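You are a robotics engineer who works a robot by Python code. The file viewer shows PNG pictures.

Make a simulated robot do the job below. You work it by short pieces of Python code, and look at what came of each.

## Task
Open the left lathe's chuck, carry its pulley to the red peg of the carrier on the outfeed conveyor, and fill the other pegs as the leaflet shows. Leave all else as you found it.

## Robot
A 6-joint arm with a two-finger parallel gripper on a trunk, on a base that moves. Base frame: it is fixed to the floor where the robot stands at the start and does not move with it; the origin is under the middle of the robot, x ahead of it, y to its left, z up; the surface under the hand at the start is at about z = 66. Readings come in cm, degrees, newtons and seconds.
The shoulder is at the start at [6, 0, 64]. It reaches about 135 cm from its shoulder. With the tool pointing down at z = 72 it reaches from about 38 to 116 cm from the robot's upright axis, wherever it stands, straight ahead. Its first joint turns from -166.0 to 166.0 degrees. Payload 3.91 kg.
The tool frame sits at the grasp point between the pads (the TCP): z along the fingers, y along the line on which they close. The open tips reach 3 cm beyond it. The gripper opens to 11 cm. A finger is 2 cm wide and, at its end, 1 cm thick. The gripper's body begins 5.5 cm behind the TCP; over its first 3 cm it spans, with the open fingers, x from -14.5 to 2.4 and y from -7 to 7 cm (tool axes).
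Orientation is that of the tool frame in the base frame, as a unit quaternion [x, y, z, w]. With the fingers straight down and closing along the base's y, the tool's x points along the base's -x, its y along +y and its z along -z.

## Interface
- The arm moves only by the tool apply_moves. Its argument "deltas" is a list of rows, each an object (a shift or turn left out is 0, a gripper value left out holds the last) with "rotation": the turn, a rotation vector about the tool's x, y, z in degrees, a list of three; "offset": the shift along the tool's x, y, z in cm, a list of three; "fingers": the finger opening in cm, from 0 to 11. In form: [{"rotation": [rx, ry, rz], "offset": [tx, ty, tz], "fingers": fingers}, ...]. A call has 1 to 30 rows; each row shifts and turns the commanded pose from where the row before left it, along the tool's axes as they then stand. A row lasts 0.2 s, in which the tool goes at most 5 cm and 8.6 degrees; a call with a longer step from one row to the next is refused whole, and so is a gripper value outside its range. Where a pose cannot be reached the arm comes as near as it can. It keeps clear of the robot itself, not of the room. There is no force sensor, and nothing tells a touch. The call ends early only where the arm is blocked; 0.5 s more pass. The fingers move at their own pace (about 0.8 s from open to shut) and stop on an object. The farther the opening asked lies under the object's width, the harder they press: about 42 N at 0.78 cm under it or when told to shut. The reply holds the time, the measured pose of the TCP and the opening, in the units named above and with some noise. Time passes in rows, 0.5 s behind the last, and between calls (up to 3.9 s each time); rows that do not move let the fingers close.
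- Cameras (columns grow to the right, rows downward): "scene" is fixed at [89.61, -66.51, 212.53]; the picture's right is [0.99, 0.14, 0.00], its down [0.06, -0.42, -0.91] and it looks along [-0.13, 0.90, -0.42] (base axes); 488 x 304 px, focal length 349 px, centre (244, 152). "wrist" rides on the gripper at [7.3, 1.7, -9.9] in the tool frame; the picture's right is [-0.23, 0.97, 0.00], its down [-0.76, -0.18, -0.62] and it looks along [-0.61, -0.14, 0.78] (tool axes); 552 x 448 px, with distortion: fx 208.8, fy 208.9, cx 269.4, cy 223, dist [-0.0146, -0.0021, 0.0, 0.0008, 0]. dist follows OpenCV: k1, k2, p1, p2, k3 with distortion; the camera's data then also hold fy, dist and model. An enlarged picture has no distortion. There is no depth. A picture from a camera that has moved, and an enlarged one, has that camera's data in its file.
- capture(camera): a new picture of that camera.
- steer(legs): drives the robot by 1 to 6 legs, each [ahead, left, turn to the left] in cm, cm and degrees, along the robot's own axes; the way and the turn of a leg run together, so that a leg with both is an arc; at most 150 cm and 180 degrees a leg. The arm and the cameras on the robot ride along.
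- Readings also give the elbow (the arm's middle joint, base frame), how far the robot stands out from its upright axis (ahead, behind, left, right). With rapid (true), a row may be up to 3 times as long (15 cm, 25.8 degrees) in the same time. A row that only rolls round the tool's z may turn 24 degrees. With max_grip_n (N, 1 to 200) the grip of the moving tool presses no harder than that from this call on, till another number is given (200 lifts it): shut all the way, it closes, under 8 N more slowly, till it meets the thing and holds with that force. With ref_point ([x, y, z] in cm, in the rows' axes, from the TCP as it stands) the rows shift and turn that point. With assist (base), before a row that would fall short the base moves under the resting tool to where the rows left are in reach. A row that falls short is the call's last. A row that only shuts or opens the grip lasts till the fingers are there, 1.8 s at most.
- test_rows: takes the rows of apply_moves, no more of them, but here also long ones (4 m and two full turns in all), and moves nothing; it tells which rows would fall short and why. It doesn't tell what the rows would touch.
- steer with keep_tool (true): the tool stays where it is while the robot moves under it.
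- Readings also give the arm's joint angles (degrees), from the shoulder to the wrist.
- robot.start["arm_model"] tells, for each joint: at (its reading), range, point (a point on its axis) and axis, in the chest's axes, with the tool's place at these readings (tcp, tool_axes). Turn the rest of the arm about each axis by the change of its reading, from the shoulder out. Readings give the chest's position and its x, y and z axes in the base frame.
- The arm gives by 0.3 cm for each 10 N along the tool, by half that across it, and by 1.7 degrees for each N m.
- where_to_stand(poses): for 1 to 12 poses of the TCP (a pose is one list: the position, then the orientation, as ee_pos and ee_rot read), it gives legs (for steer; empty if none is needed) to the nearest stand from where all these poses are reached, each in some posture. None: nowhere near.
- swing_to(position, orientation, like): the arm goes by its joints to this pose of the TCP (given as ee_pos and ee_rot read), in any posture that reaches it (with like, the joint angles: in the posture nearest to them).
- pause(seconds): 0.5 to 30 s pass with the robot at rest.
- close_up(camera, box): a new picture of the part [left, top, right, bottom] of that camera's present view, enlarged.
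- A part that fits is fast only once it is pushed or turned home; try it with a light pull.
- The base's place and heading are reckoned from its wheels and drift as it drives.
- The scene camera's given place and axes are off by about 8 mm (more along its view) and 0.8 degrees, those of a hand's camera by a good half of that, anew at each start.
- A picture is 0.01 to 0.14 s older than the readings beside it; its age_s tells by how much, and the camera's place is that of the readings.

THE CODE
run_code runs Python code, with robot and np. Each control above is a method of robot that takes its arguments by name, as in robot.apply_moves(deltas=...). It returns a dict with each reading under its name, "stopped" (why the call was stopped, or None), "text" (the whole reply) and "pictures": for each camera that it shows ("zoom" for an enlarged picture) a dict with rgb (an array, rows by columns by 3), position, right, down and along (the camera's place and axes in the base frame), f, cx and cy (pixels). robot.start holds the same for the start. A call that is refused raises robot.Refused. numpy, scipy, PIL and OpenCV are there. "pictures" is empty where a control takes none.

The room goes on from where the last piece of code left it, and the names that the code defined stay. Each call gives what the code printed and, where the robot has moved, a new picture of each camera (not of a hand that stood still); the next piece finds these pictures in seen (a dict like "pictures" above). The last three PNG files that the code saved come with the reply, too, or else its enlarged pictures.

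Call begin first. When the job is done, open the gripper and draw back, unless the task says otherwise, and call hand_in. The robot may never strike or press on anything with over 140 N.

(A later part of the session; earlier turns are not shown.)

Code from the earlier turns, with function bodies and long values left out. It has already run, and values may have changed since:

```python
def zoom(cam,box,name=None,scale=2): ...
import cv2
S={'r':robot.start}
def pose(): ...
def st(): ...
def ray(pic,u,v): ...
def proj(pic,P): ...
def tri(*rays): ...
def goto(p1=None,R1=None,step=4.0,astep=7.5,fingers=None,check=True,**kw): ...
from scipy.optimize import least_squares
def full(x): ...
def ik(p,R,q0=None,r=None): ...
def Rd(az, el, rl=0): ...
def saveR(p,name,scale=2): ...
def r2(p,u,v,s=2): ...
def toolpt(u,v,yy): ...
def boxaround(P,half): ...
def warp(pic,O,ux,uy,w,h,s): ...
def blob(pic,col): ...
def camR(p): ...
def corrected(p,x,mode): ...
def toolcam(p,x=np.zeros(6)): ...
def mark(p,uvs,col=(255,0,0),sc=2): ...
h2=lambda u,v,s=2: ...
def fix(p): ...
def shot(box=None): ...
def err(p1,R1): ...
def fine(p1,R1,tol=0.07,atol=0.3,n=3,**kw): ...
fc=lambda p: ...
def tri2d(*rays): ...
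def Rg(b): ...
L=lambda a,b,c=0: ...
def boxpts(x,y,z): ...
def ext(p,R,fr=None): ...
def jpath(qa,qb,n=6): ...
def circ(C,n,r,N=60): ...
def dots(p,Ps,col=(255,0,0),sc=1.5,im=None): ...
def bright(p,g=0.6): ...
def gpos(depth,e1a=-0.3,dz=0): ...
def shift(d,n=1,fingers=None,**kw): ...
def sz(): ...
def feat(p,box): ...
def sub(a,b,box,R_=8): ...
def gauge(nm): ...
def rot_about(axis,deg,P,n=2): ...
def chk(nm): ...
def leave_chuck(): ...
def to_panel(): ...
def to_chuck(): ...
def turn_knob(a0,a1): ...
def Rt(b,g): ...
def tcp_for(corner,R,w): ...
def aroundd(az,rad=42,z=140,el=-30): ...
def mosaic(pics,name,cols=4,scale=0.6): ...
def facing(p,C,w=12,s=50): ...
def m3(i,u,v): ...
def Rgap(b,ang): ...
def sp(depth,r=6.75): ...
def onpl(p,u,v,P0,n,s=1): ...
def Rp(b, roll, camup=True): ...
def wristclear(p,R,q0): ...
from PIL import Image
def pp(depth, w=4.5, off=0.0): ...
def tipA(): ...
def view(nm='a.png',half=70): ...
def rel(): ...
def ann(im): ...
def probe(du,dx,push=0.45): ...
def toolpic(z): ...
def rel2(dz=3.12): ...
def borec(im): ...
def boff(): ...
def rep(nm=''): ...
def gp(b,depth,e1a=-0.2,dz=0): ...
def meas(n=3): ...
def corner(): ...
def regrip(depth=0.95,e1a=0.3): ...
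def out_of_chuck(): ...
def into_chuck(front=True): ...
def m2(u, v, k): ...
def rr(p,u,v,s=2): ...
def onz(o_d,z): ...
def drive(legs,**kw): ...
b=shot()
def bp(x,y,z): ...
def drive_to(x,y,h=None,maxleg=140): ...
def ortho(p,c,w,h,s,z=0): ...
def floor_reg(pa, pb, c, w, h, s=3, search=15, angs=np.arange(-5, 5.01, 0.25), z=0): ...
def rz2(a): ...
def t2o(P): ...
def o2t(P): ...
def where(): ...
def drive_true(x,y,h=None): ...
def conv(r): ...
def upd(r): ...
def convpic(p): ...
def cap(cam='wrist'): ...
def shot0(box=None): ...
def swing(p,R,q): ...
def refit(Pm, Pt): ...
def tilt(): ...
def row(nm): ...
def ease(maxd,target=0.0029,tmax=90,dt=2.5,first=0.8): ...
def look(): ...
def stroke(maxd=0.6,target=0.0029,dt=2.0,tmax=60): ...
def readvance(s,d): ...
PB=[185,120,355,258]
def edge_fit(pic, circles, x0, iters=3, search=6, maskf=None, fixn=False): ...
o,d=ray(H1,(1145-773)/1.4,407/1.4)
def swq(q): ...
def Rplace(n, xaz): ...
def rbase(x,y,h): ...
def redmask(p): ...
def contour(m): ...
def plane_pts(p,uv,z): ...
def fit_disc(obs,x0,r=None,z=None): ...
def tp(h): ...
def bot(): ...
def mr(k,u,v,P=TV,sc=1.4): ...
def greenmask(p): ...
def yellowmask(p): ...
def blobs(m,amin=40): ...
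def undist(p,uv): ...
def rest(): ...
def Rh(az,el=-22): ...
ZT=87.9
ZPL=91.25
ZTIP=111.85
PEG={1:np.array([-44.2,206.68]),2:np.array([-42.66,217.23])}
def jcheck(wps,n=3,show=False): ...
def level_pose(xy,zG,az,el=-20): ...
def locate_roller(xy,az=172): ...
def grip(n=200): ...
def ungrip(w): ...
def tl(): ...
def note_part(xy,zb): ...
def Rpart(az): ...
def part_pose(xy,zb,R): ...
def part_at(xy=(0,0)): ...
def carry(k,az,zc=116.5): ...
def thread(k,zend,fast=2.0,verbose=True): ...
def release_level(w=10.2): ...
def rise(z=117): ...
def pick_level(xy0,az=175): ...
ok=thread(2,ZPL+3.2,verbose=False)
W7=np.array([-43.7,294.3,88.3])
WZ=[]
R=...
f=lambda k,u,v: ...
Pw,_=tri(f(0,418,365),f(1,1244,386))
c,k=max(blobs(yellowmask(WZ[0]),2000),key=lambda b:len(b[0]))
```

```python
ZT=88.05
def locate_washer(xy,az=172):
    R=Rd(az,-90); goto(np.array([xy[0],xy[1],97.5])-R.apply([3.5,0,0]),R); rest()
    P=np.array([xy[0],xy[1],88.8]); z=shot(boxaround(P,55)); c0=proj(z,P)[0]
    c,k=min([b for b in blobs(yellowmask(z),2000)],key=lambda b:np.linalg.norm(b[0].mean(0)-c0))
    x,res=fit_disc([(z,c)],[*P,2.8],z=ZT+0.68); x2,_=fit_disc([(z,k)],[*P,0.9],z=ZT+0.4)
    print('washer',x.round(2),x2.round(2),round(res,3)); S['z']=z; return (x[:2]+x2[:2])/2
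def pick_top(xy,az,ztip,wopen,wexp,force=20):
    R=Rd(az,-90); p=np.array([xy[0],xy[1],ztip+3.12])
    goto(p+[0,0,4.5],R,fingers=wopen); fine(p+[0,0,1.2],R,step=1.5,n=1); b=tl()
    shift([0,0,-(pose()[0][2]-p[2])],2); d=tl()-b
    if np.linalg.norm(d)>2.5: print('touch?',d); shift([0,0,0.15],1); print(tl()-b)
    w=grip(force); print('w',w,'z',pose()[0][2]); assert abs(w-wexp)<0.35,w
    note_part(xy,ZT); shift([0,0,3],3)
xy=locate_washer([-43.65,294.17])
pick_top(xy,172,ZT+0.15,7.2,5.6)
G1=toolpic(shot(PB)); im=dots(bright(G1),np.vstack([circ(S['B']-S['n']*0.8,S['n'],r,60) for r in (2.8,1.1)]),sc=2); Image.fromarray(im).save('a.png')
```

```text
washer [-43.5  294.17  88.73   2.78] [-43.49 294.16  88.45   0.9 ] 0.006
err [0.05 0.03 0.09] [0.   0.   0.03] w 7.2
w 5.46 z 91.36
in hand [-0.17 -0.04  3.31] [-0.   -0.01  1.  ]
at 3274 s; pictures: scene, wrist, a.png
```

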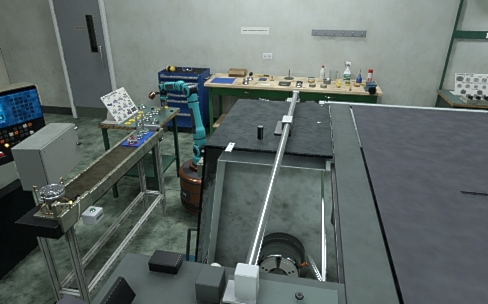

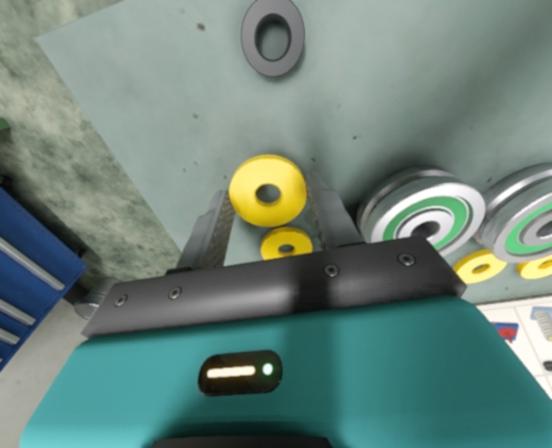

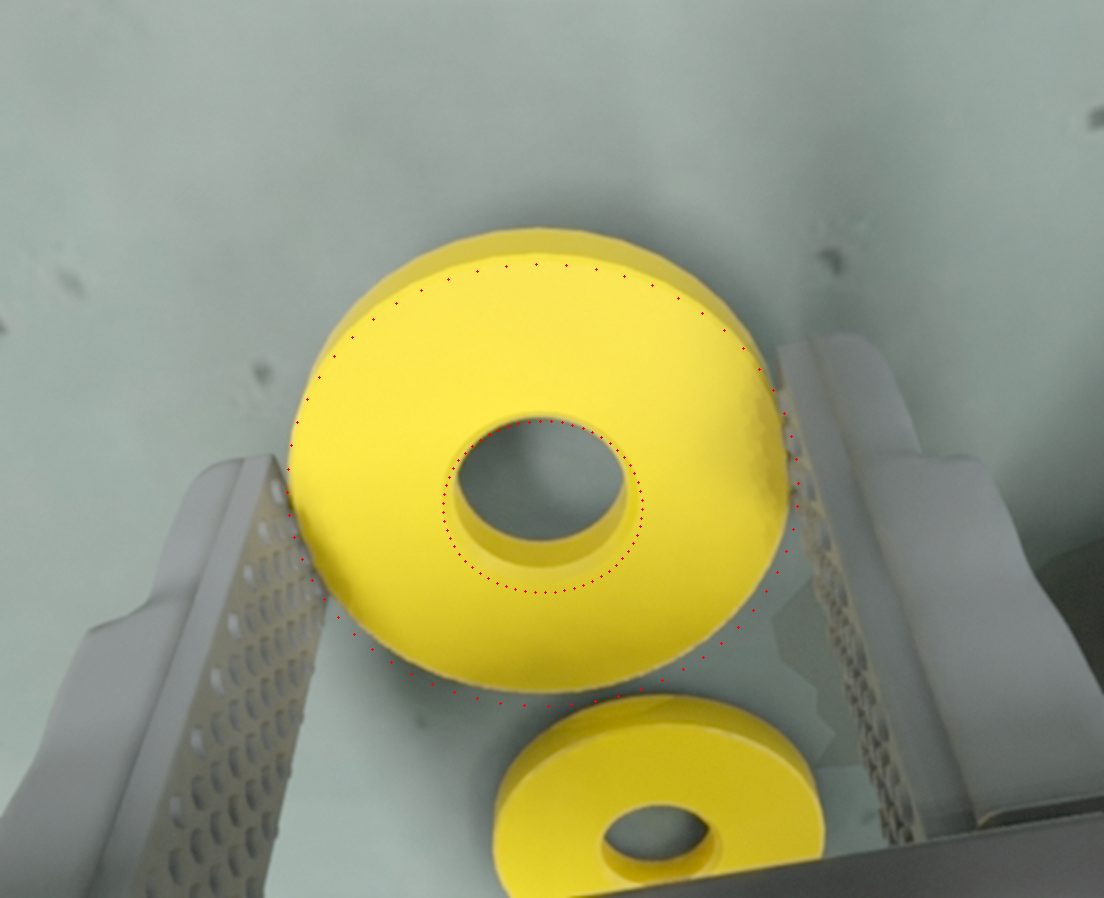

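```python
def inhand_washer():
    G=toolpic(shot(PB)); zt=S['B'][2]-0.8; c0=proj(G,[S['B'][0],0,zt])[0]
    c,k=min(blobs(yellowmask(G),4000),key=lambda b:np.linalg.norm(b[1].mean(0)-c0))
    top=k[k[:,1]<k[:,1].mean()-8]; bot_=k[k[:,1]>k[:,1].mean()+8]
    # near edge of the hole is on the top face, far edge on the bottom face
    Pt=plane_pts(G,top,zt+0.1)[:,:2]; Pb=plane_pts(G,bot_,zt+0.7)[:,:2]; P=np.vstack([Pt,Pb])
    s=least_squares(lambda x:np.linalg.norm(P-x[:2],axis=1)-x[2],[0,0,0.95],loss='cauchy',f_scale=0.03)
    print('hole in hand',s.x.round(2),'was',S['B'].round(2)); S['G']=G
    if abs(s.x[0]-S['B'][0])<0.5: S['B'][0]=s.x[0]
def carry_top(k,az,zc=115.0,via=(-42,243)):
    R=Rpart(az); cur=part_at(); R0=pose()[1]
    zmid=max(cur[2],108); az0=np.degrees(np.arctan2(-R0.apply([1,0,0])[1],-R0.apply([1,0,0])[0]))%360
    wps=[(part_pose(cur,101,R0),R0),(part_pose(via,zc,R),R),(part_pose(PEG[k],zc-1,R),R)]
    jcheck(wps)
    for w in wps: goto(*w,step=4,astep=7)
    fine(part_pose(PEG[k],ZTIP+0.6,R),R,step=1.5,n=2); print('part',part_at(PEG[k]),tl())
inhand_washer(); grip(200)
carry_top(2,185)
def showalign(k,rs,h):
    z=shot(PB); p,R=pose()
    im=dots(bright(z),circ([*PEG[k],ZTIP],[0,0,1],0.33,14),sc=1.5); im=dots(z,np.vstack([circ(p+R.apply(S['B']-S['n']*h),R.apply(S['n']),r,50) for r in rs]),col=(0,0,255),sc=1.5,im=im); return im
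im1=showalign(2,(2.75,1.1),0.8)
ok=thread(2,ZTIP-3,verbose=True)
mosaic([im1,showalign(2,(2.75,1.1),0.8)],'a.png',2,1)
```

```text
hole in hand [-0.04  0.01  0.94] was [-0.17  0.    3.31]
joints [[46.0, 8.0, 84.0, 0.0, 88.0, -38.0], [-4.0, -11.0, 89.0, -0.0, 102.0, -1.0], [-32.0, -3.0, 83.0, -0.0, 100.0, 27.0]] max step 4
err [0.   0.08 0.11] [-0.02  0.19  0.17] w 5.41
part [  0.01  -0.08 112.34] [-24.5  -9.5]
  z 111.6 [  0.08  -0.09 111.6 ] [1. 1.] 5.41
  z 110.9 [ -0.02  -0.03 110.9 ] [1. 1.] 5.41
  z 110.2 [  0.03  -0.02 110.17] [0. 1.] 5.41
  z 109.5 [  0.03   0.06 109.43] [1. 1.] 5.41
  z 108.8 [ -0.04   0.03 108.97] [2. 1.] 5.41
threaded [ -0.04   0.03 108.97] corr [0. 0.]
at 3288 s; pictures: scene, wrist, a.png
```

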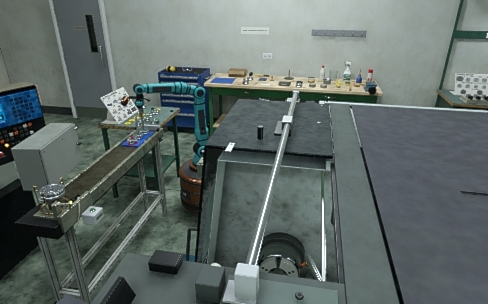

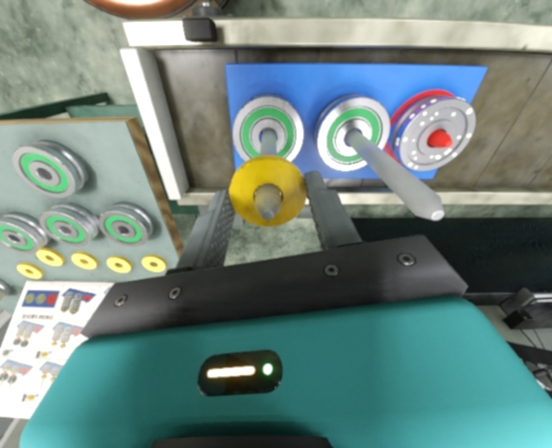

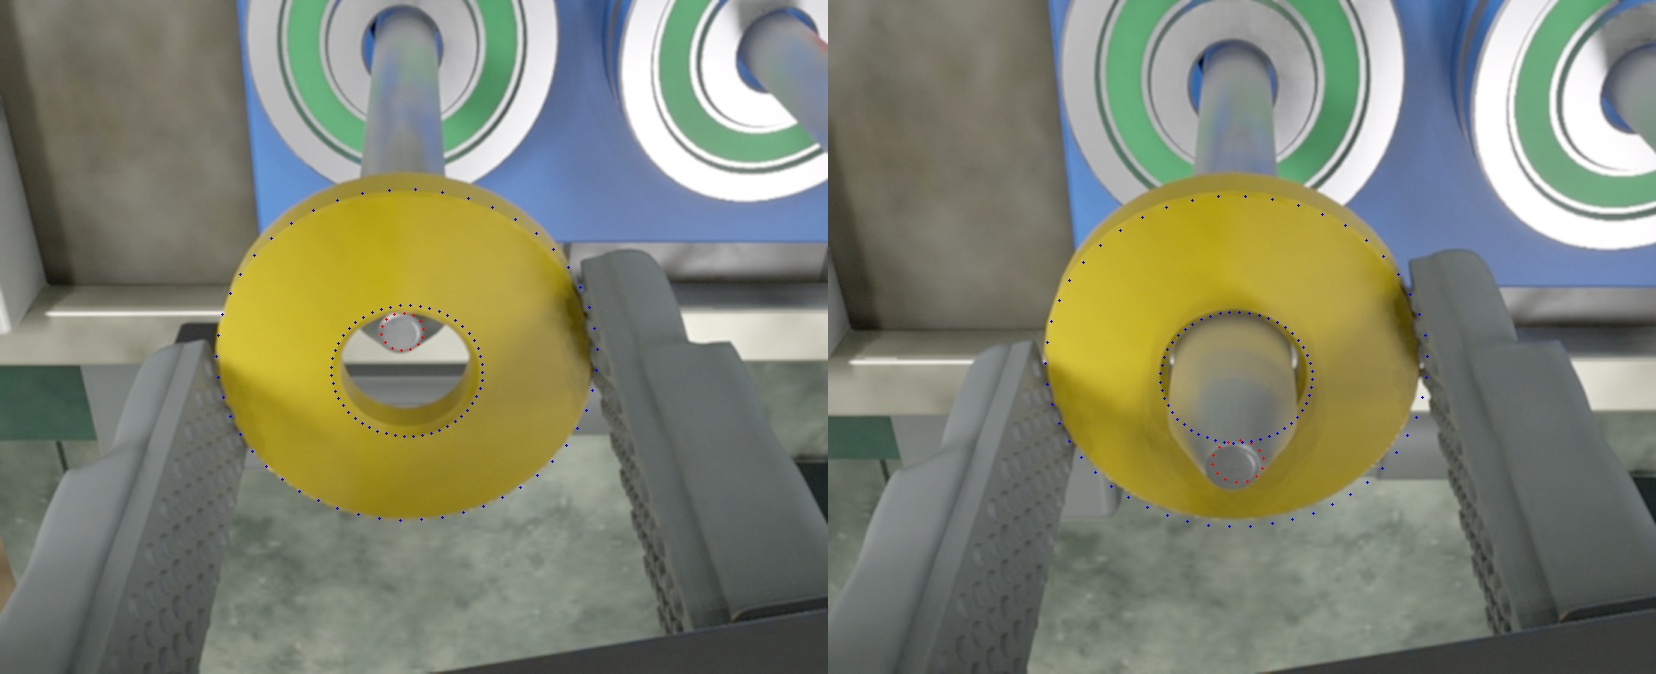

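```python
def release_top(w,up=None):
    ungrip(w); rest(); p,R=pose(); goto([p[0],p[1],max(ZTIP+4.5,p[2]+3)],R,step=3)
ok=thread(2,ZTIP-7.7,fast=1.3,verbose=False)
if ok: release_top(7.5)
def lookcar(nm='a.png'):
    z=shot(boxaround(np.array([-43.4,212,99]),125)); mosaic([bright(z,0.8),zoom('scene',[115,112,165,147])],nm,2,1.5)
lookcar()
```

```text
threaded [  0.04  -0.04 103.95] corr [0.1  0.08]
at 3295 s; pictures: scene, wrist, a.png
```

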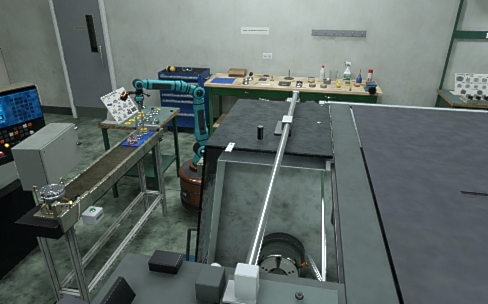

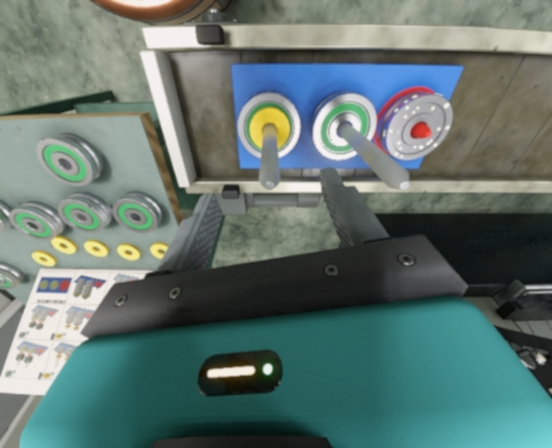

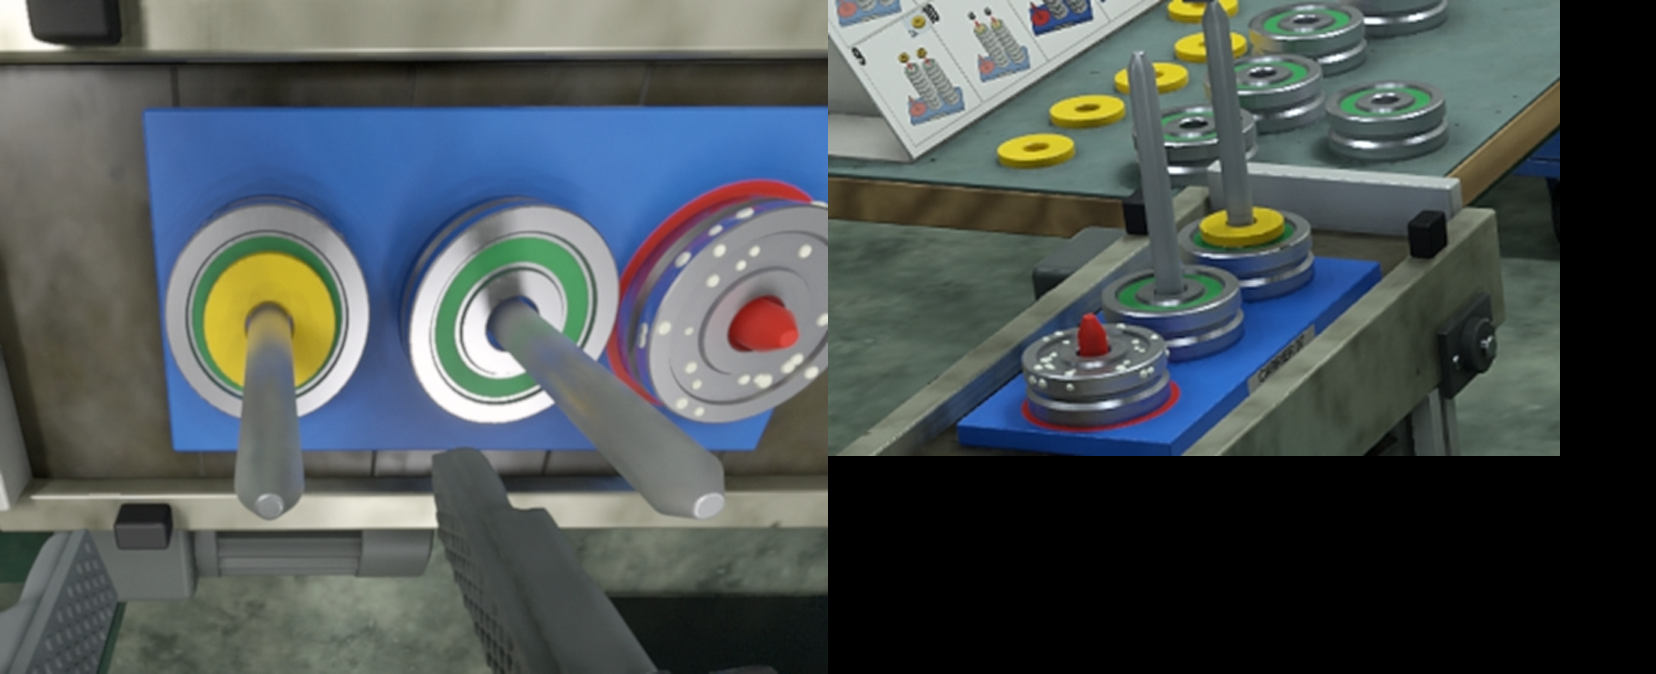

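```python
def do_washer(xy0,k,az=172,zend=None,paz=185):
    goto([-42,243,116.5],Rd((az+paz)/2,-90))
    xy=locate_washer(xy0,az)
    pick_top(xy,az,ZT+0.15,7.2,5.5)
    inhand_washer(); grip(200)
    carry_top(k,paz)
    ok=thread(k,ZTIP-7.7 if zend is None else zend,fast=1.3,verbose=False)
    if ok: release_top(7.5)
    return ok
do_washer([-52.5,295.7],1); lookcar()
```

```text
washer [-52.47 295.49  88.73   2.78] [-52.46 295.48  88.45   0.9 ] 0.006
err [-0.03 -0.11 -0.02] [ 0.46 -0.02  0.14] w 7.23
w 5.51 z 91.28
in hand [0.12 0.06 3.23] [ 0.   -0.01  1.  ]
hole in hand [0.21 0.02 0.94] was [0.12 0.   3.23]
joints [[41.0, 15.0, 74.0, 0.0, 90.0, -33.0], [-4.0, -11.0, 89.0, -0.0, 102.0, -1.0], [-40.0, 4.0, 75.0, -0.0, 101.0, 34.0]] max step 4
err [ 0.05 -0.04 -0.08] [ 0.12 -0.04 -0.06] w 5.42
part [ -0.05   0.03 112.53] [-28.1 -14.8]
threaded [  0.12   0.05 104.12] corr [0.07 0.03]
at 3330 s; pictures: scene, wrist, a.png
```

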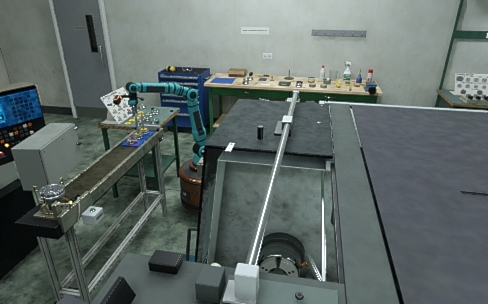

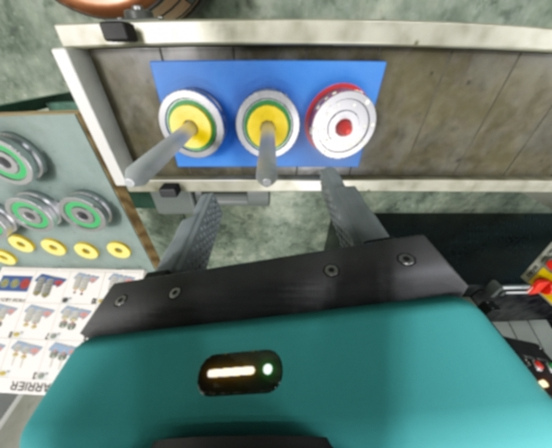

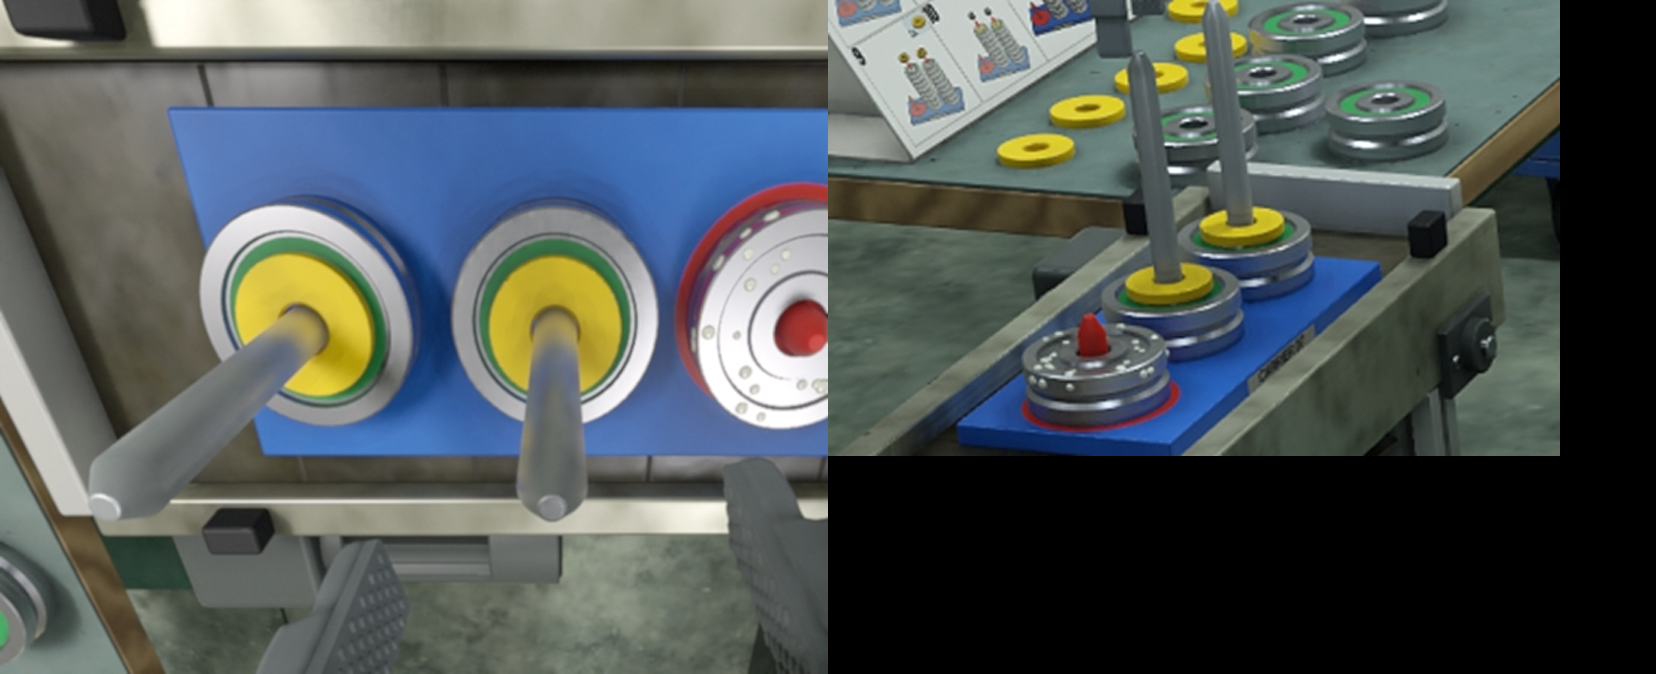

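```python
LV={'R1':91.25,'W1':94.75,'R2':95.55,'W2':99.05,'R3':99.85,'W3':103.35,'R4':104.15,'W4':107.65,'C':108.45}
def pick_level(xy0,az=175):
    xy=locate_roller(xy0)
    p,R=level_pose(xy,ZT+2.1,az)
    wps=[(p+[0,0,14],Rd(az,-50)),(p+[0,0,8],R),(p+[0,0,3.5],R)]
    jcheck(wps+[(p,R)])
    for w in wps: goto(*w,step=3.5,astep=6,fingers=10.4)
    fine(p,R,step=1,n=1); w=grip(); print('w',w); assert 8.8<w<9.15
    note_part(xy,ZT); shift([0,0,4],3)
goto([-42,243,116.5],Rd(178,-90))
pick_level([-43.8,254.5],198)
carry(2,182)
ok=thread(2,LV['R2']+0.5,verbose=False)
if ok: release_level()
mosaic([bright(shot())['rgb'][::-1,::-1],zoom('scene',[115,112,165,147])],'a.png',2,1.5)
```

```text
roller [-43.82 254.54  91.2    3.31] [-43.81 254.54  91.2    2.4 ] 0.005
joints [[22.0, -23.0, 118.0, 30.0, 56.0, -50.0], [29.0, -26.0, 135.0, 81.0, 44.0, -97.0], [29.0, -24.0, 139.0, 86.0, 44.0, -105.0], [29.0, -23.0, 142.0, 91.0, 44.0, -112.0]] max step 15
err [ 0.04 -0.04 -0.01] [-0.03  0.02  0.58] w 10.43
w 8.99
in hand [2.   0.06 2.5 ] [0.94 0.   0.34]
joints [[29.0, -28.0, 121.0, 66.0, 49.0, -76.0], [-1.0, -35.0, 118.0, 1.0, 27.0, -1.0], [-48.0, -21.0, 111.0, -62.0, 49.0, 71.0], [-48.0, -19.0, 132.0, -85.0, 42.0, 102.0]] max step 29
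err [-0.15 -0.13  0.16] [ 0.26 -0.07 -0.19] w 8.99
part [  0.15   0.11 112.29] [-14.8  -2.9]
threaded [ 0.05 -0.03 96.07] corr [0. 0.]
at 3366 s; pictures: scene, wrist, a.png
```

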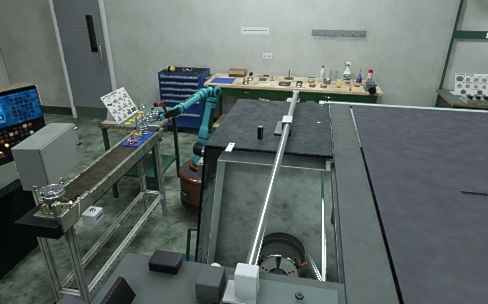

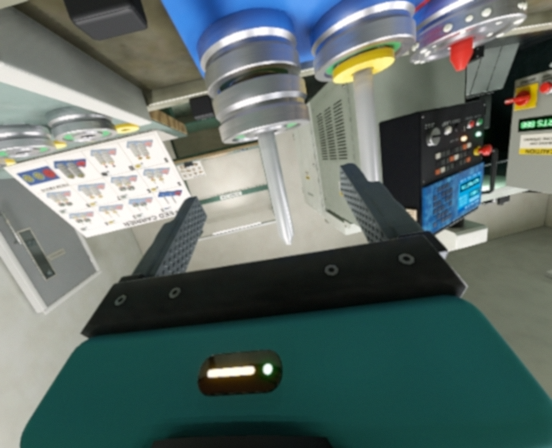

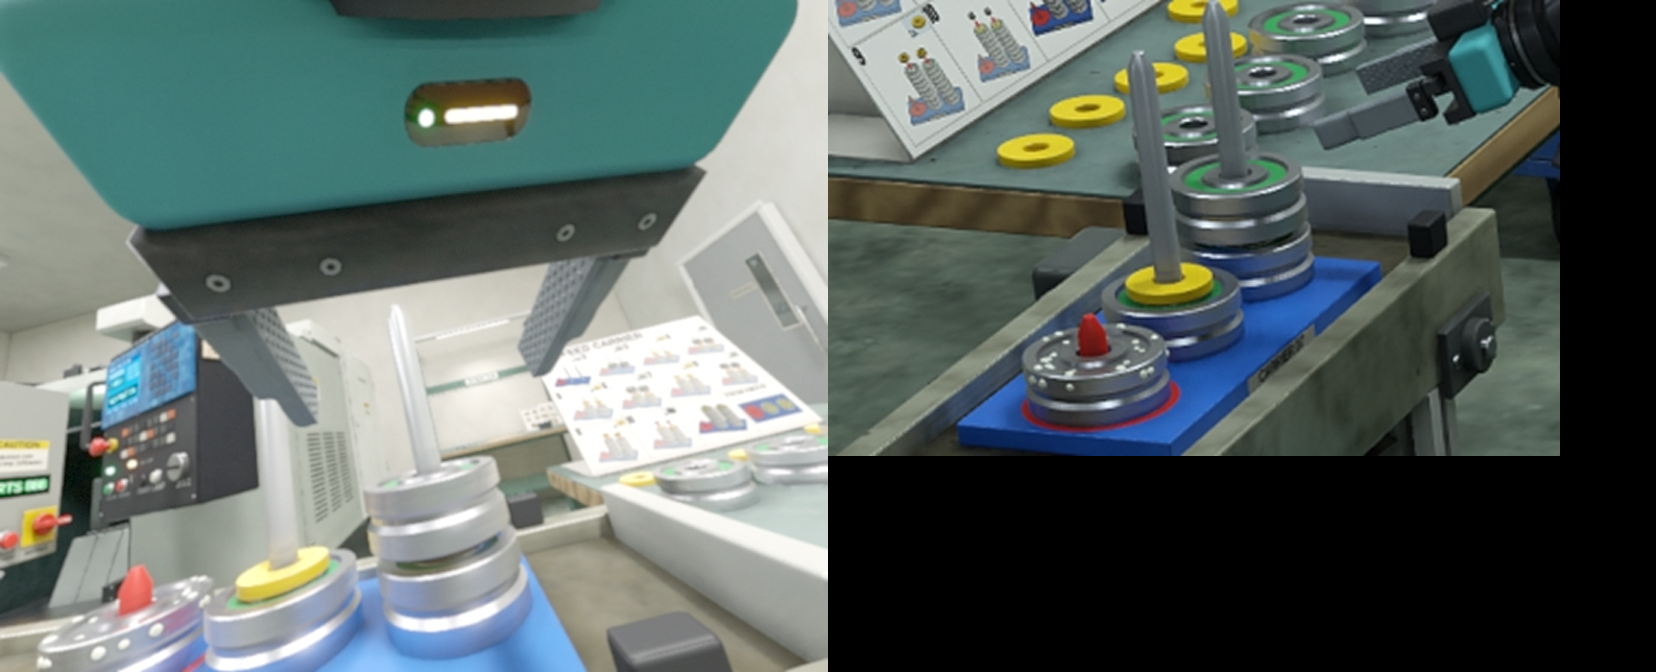

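```python
rise(116); goto([-40,243,116],Rd(178,-70))
xy=locate_roller([-56.77,248.24])
pick_top(xy,172,ZT+1.5,10.3,9.0,force=200)
dest=np.array([-42.0,262.0]); R=pose()[1]
goto(part_pose(part_at(),ZT+6,R),R); goto(part_pose(dest,ZT+6,R),R); fine(part_pose(dest,ZT+1,R),R,step=2,n=1); b=tl()
for i in range(5):
    shift([0,0,-0.25],1); d=tl()-b
    if np.linalg.norm(d)>1.6: break
print(part_at(dest),d); ungrip(10.3); shift([0,0,8],3)
pick_level(dest,190)
st()
```

```text
roller [-56.81 248.15  91.2    3.57] [-86.54 256.86  91.2   34.29] 0.031
err [-0.07  0.04  0.2 ] [-0.11  0.24 -0.19] w 10.26
w 0.0 z 92.73
Traceback (most recent call last):
  File "code199", line 3, in <module>
    pick_top(xy,172,ZT+1.5,10.3,9.0,force=200)
    ~~~~~~~~^^^^^^^^^^^^^^^^^^^^^^^^^^^^^^^^^^
  File "code194", line 13, in pick_top
    w=grip(force); print('w',w,'z',pose()[0][2]); assert abs(w-wexp)<0.35,w
                                                         ^^^^^^^^^^^^^^^^
AssertionError: 0.0
at 3377 s; pictures: scene, wrist, 3619_zoom.png
```

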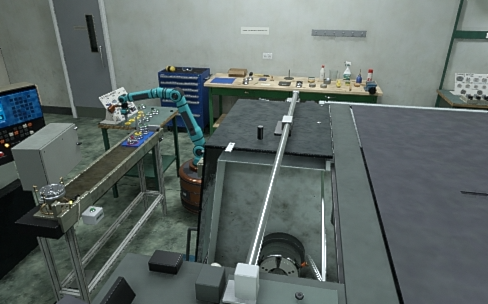

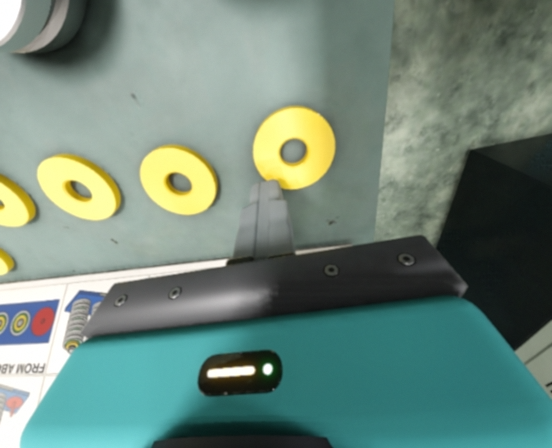

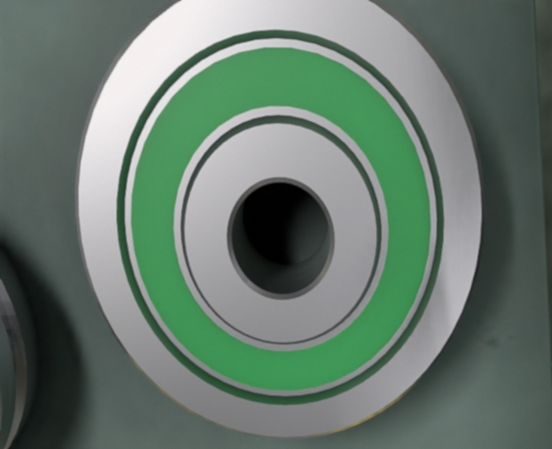

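```python
zA=zoom('scene',[90,80,160,128]); print(tl(),S['r']['stopped'],pose()[0])
shift([3,0,3],2); t1=tl(); shift([8,0,6],3)
zB=zoom('scene',[90,80,160,128])
s0=robot.start['pictures']['scene']['rgb']; s1=cap('scene')['rgb']
mosaic([zA,zB,cv2.resize(s0[80:124,90:160],(488,304),interpolation=cv2.INTER_CUBIC),cv2.resize(s1[80:124,90:160],(488,304),interpolation=cv2.INTER_CUBIC)],'a.png',2,1.6); print(t1)
```

```text
[-43.3   3.3] None [-71.6  252.5   92.73]
[-41.3   3.4]
at 3380 s; pictures: scene, wrist, a.png
```

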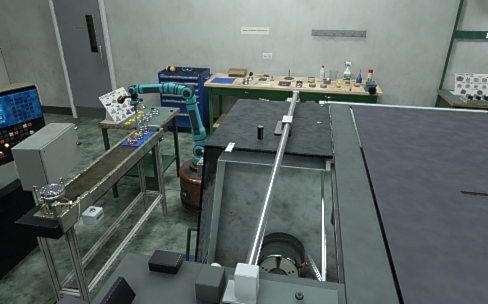

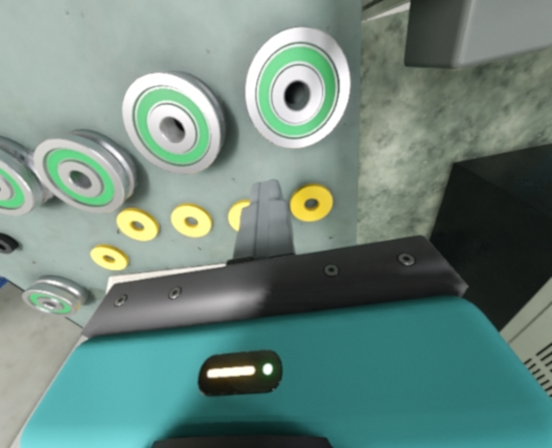

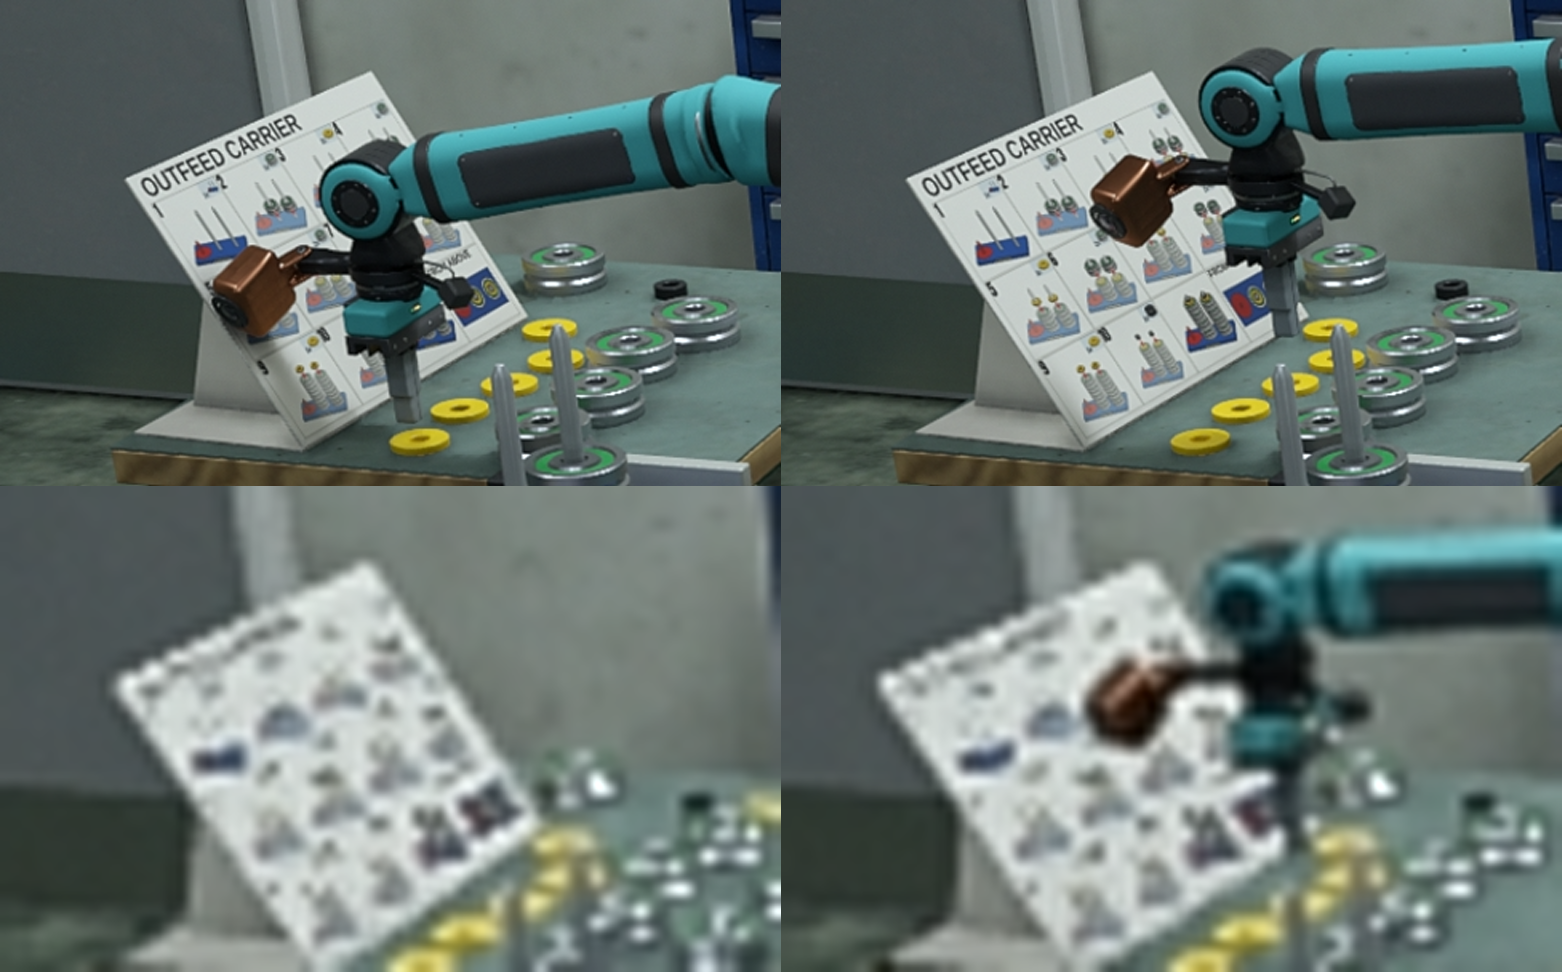

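```python
def locate_roller(xy,az=172):
    R=Rd(az,-90); goto(np.array([xy[0],xy[1],101.5])-R.apply([4.5,0,0]),R); rest()
    z=shot(boxaround(np.array([xy[0],xy[1],91.2]),70)); S['z']=z
    m=cv2.morphologyEx(greenmask(z),cv2.MORPH_OPEN,np.ones((13,13),np.uint8))
    best=None
    for c,k in blobs(m,2000):
        x,res=fit_disc([(z,c)],[xy[0],xy[1],91.2,3.3],z=91.2); x2,res2=fit_disc([(z,k)],[xy[0],xy[1],91.2,2.4],z=91.2)
        print('roller',x.round(2),x2.round(2),round(res,3))
        if abs(x[3]-3.3)<0.1 and abs(x2[3]-2.4)<0.1 and np.linalg.norm(x[:2]-x2[:2])<0.12 and np.linalg.norm(x[:2]-xy)<1.0: best=(x[:2]+x2[:2])/2
    assert best is not None,'roller fit failed'
    return best
_lw=locate_washer
def locate_washer(xy,az=172):
    R=Rd(az,-90); goto(np.array([xy[0],xy[1],97.5])-R.apply([3.5,0,0]),R); rest()
    P=np.array([xy[0],xy[1],88.8]); z=shot(boxaround(P,55)); c0=proj(z,P)[0]; S['z']=z
    c,k=min([b for b in blobs(yellowmask(z),2000)],key=lambda b:np.linalg.norm(b[0].mean(0)-c0))
    x,res=fit_disc([(z,c)],[*P,2.8],z=ZT+0.68); x2,_=fit_disc([(z,k)],[*P,0.9],z=ZT+0.4)
    print('washer',x.round(2),x2.round(2),round(res,3))
    assert abs(x[3]-2.78)<0.12 and np.linalg.norm(x[:2]-x2[:2])<0.15 and np.linalg.norm(x[:2]-xy)<1.0,'washer fit failed'
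    return (x[:2]+x2[:2])/2
ungrip(10.3)
xy=locate_roller([-56.77,248.24])
pick_top(xy,172,ZT+1.5,10.3,9.0,force=200)
dest=np.array([-42.0,262.0]); R=pose()[1]
goto(part_pose(part_at(),ZT+6,R),R); goto(part_pose(dest,ZT+6,R),R); fine(part_pose(dest,ZT+1,R),R,step=2,n=1); b=tl()
for i in range(5):
    shift([0,0,-0.25],1); d=tl()-b
    if np.linalg.norm(d)>1.6: break
print(part_at(dest),d); ungrip(10.3); shift([0,0,8],3)
pick_level(dest,190)
st()
```

```text
roller [-56.66 248.15  91.2    3.31] [-56.65 248.15  91.2    2.4 ] 0.005
err [ 0.01 -0.06  0.02] [-0.01 -0.11 -0.19] w 10.31
w 8.98 z 92.67
in hand [-0.03  0.1   4.62] [0. 0. 1.]
err [ 0.01 -0.04 -0.04] [-0.12 -0.23 -0.1 ] w 8.98
[ 0.04 -0.12 88.09] [ 2.  -0.9]
roller [-41.99 262.12  91.2    3.31] [-41.98 262.12  91.2    2.4 ] 0.005
joints [[31.0, -23.0, 118.0, 31.0, 57.0, -52.0], [39.0, -25.0, 135.0, 81.0, 46.0, -98.0], [39.0, -24.0, 139.0, 86.0, 45.0, -106.0], [39.0, -22.0, 141.0, 90.0, 45.0, -112.0]] max step 14
err [0.06 0.08 0.06] [ 0.1   0.08 -0.21] w 10.38
w 9.0
in hand [ 1.93 -0.05  2.41] [ 0.94 -0.    0.35]
t 3409.2 pos [-40.216, 262.392, 94.5] rot [0.8182, 0.0694, -0.5687, 0.0487] w 9.0 
 q [38.5, -24.2, 0.0, 138.4, 85.0, 44.9, -104.4] base [np.float64(9.43), np.float64(245.57), np.float64(179.76)] elbow [19.246, 232.967, 119.69] out [54.0, 30.5, 30.5, 30.5] stopped None
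at 3409 s; pictures: scene, wrist, 3639_zoom.png, 3666_zoom.png
```

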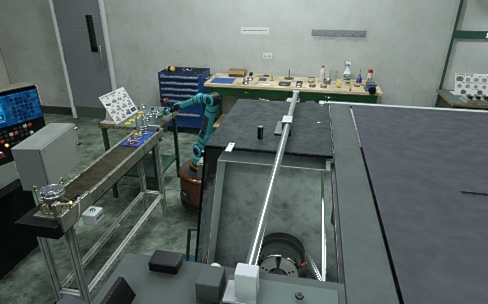

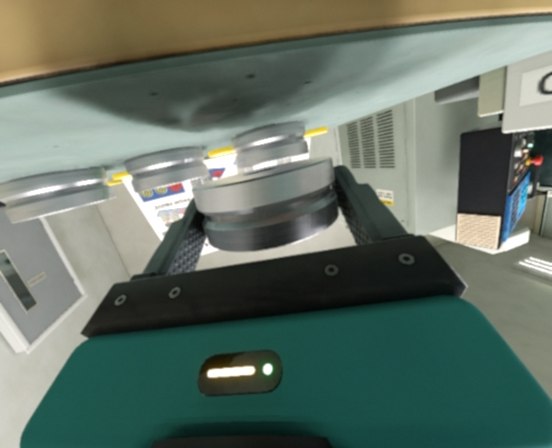

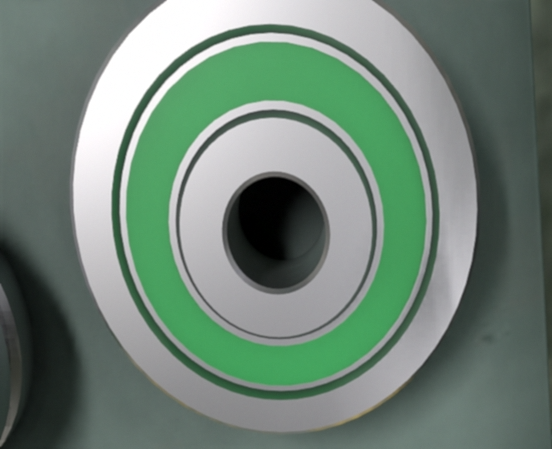

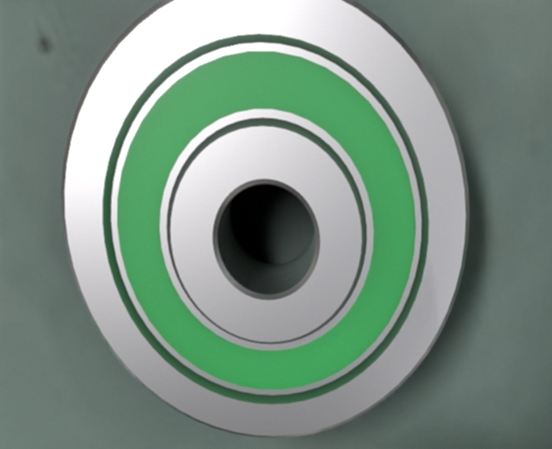

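```python
def carry(k,az,zc=116.5):
    R=Rpart(az); cur=part_at(); R0=pose()[1]
    wps=[(part_pose(cur,zc-6,R0),R0),(part_pose((-41,245),zc,Rpart(180)),Rpart(180)),(part_pose((-42,224),zc,Rpart(175)),Rpart(175)),(part_pose(PEG[k],zc,R),R)]
    jcheck(wps+[(part_pose(PEG[k],95.5,R),R)])
    for w in wps: goto(*w,step=3.5,astep=5)
    fine(part_pose(PEG[k],ZTIP+0.6,R),R,step=1.5,n=2); print('part',part_at(PEG[k]),tl())
R=Rpart(141); q_,e=ik(part_pose(PEG[1],96,R),R,[-60,0,0,115,-90,95,105]); print(q_,e)
q_,e=ik(part_pose(PEG[1],116.5,R),R,[-60,0,0,100,-80,95,85]); print(q_,e)
if e<0.1 and q_[5]<110:
    carry(1,141)
    ok=thread(1,LV['R2']+4.2,verbose=False)
    mosaic([bright(shot())['rgb'][::-1,::-1],zoom('scene',[115,112,165,147])],'a.png',2,1.5)
```

```text
[-59.14   4.02   0.   109.03 -68.37  88.94 114.22] 1.1437828920306316e-11
[-59.13   1.43   0.    90.28 -69.37  96.7   94.3 ] 3.137418289718866e-11
joints [[38.0, -27.0, 121.0, 66.0, 50.0, -77.0], [-2.0, -35.0, 118.0, -3.0, 27.0, 4.0], [-44.0, -24.0, 113.0, -63.0, 52.0, 71.0], [-59.0, 1.0, 90.0, -69.0, 97.0, 94.0], [-59.0, 4.0, 109.0, -68.0, 89.0, 115.0]] max step 22
err [-0.01 -0.02 -0.09] [-0.04 -0.02  0.06] w 9.0
part [  0.01   0.02 112.54] [-22.9 -18.5]
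threaded [ 0.07 -0.05 99.51] corr [-0.05 -0.08]
at 3429 s; pictures: scene, wrist, a.png
```

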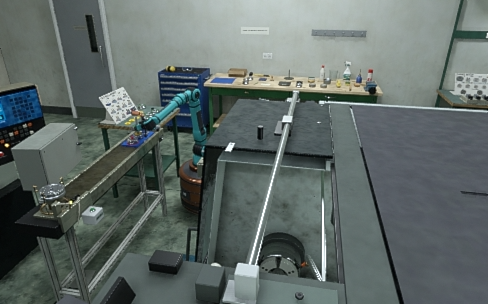

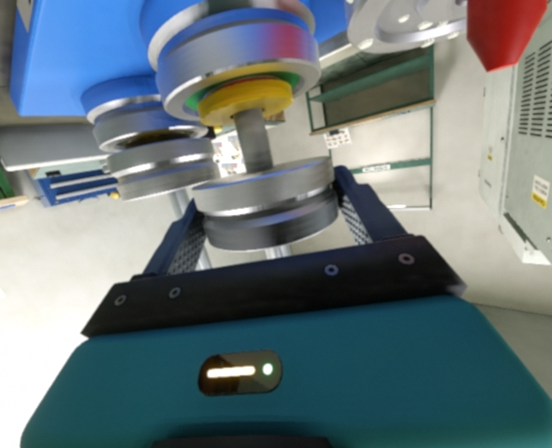

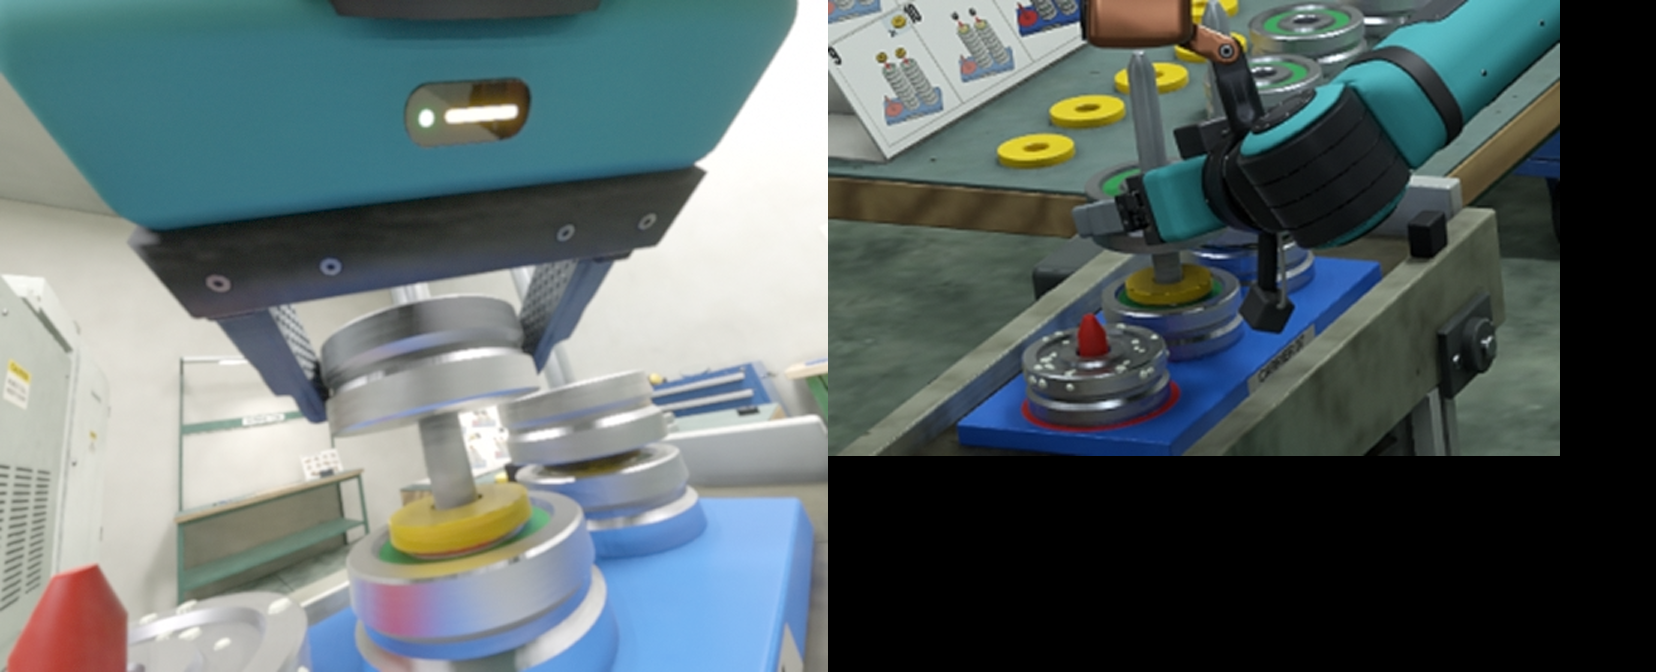

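```python
ok=thread(1,LV['R2']+0.8,fast=0.8)
if ok:
    release_level(9.7); im=bright(shot())['rgb'][::-1,::-1]
    rise(117); goto([-34,225,118],Rd(180,-45),step=4,astep=6); goto([-42,243,116.5],Rd(178,-90))
    mosaic([im,zoom('scene',[115,112,165,147])],'a.png',2,1.5)
```

```text
z 98.7 [-0.08 -0.06 98.68] [ 0. -1.] 9.0
  z 97.9 [-0.01 -0.1  97.96] [-1. -1.] 9.0
  z 97.1 [ 0.08 -0.13 97.16] [-1. -1.] 9.0
  z 96.3 [ 0.1  -0.11 96.37] [-1. -1.] 9.0
threaded [ 0.1  -0.11 96.37] corr [0. 0.]
at 3440 s; pictures: scene, wrist, a.png
```

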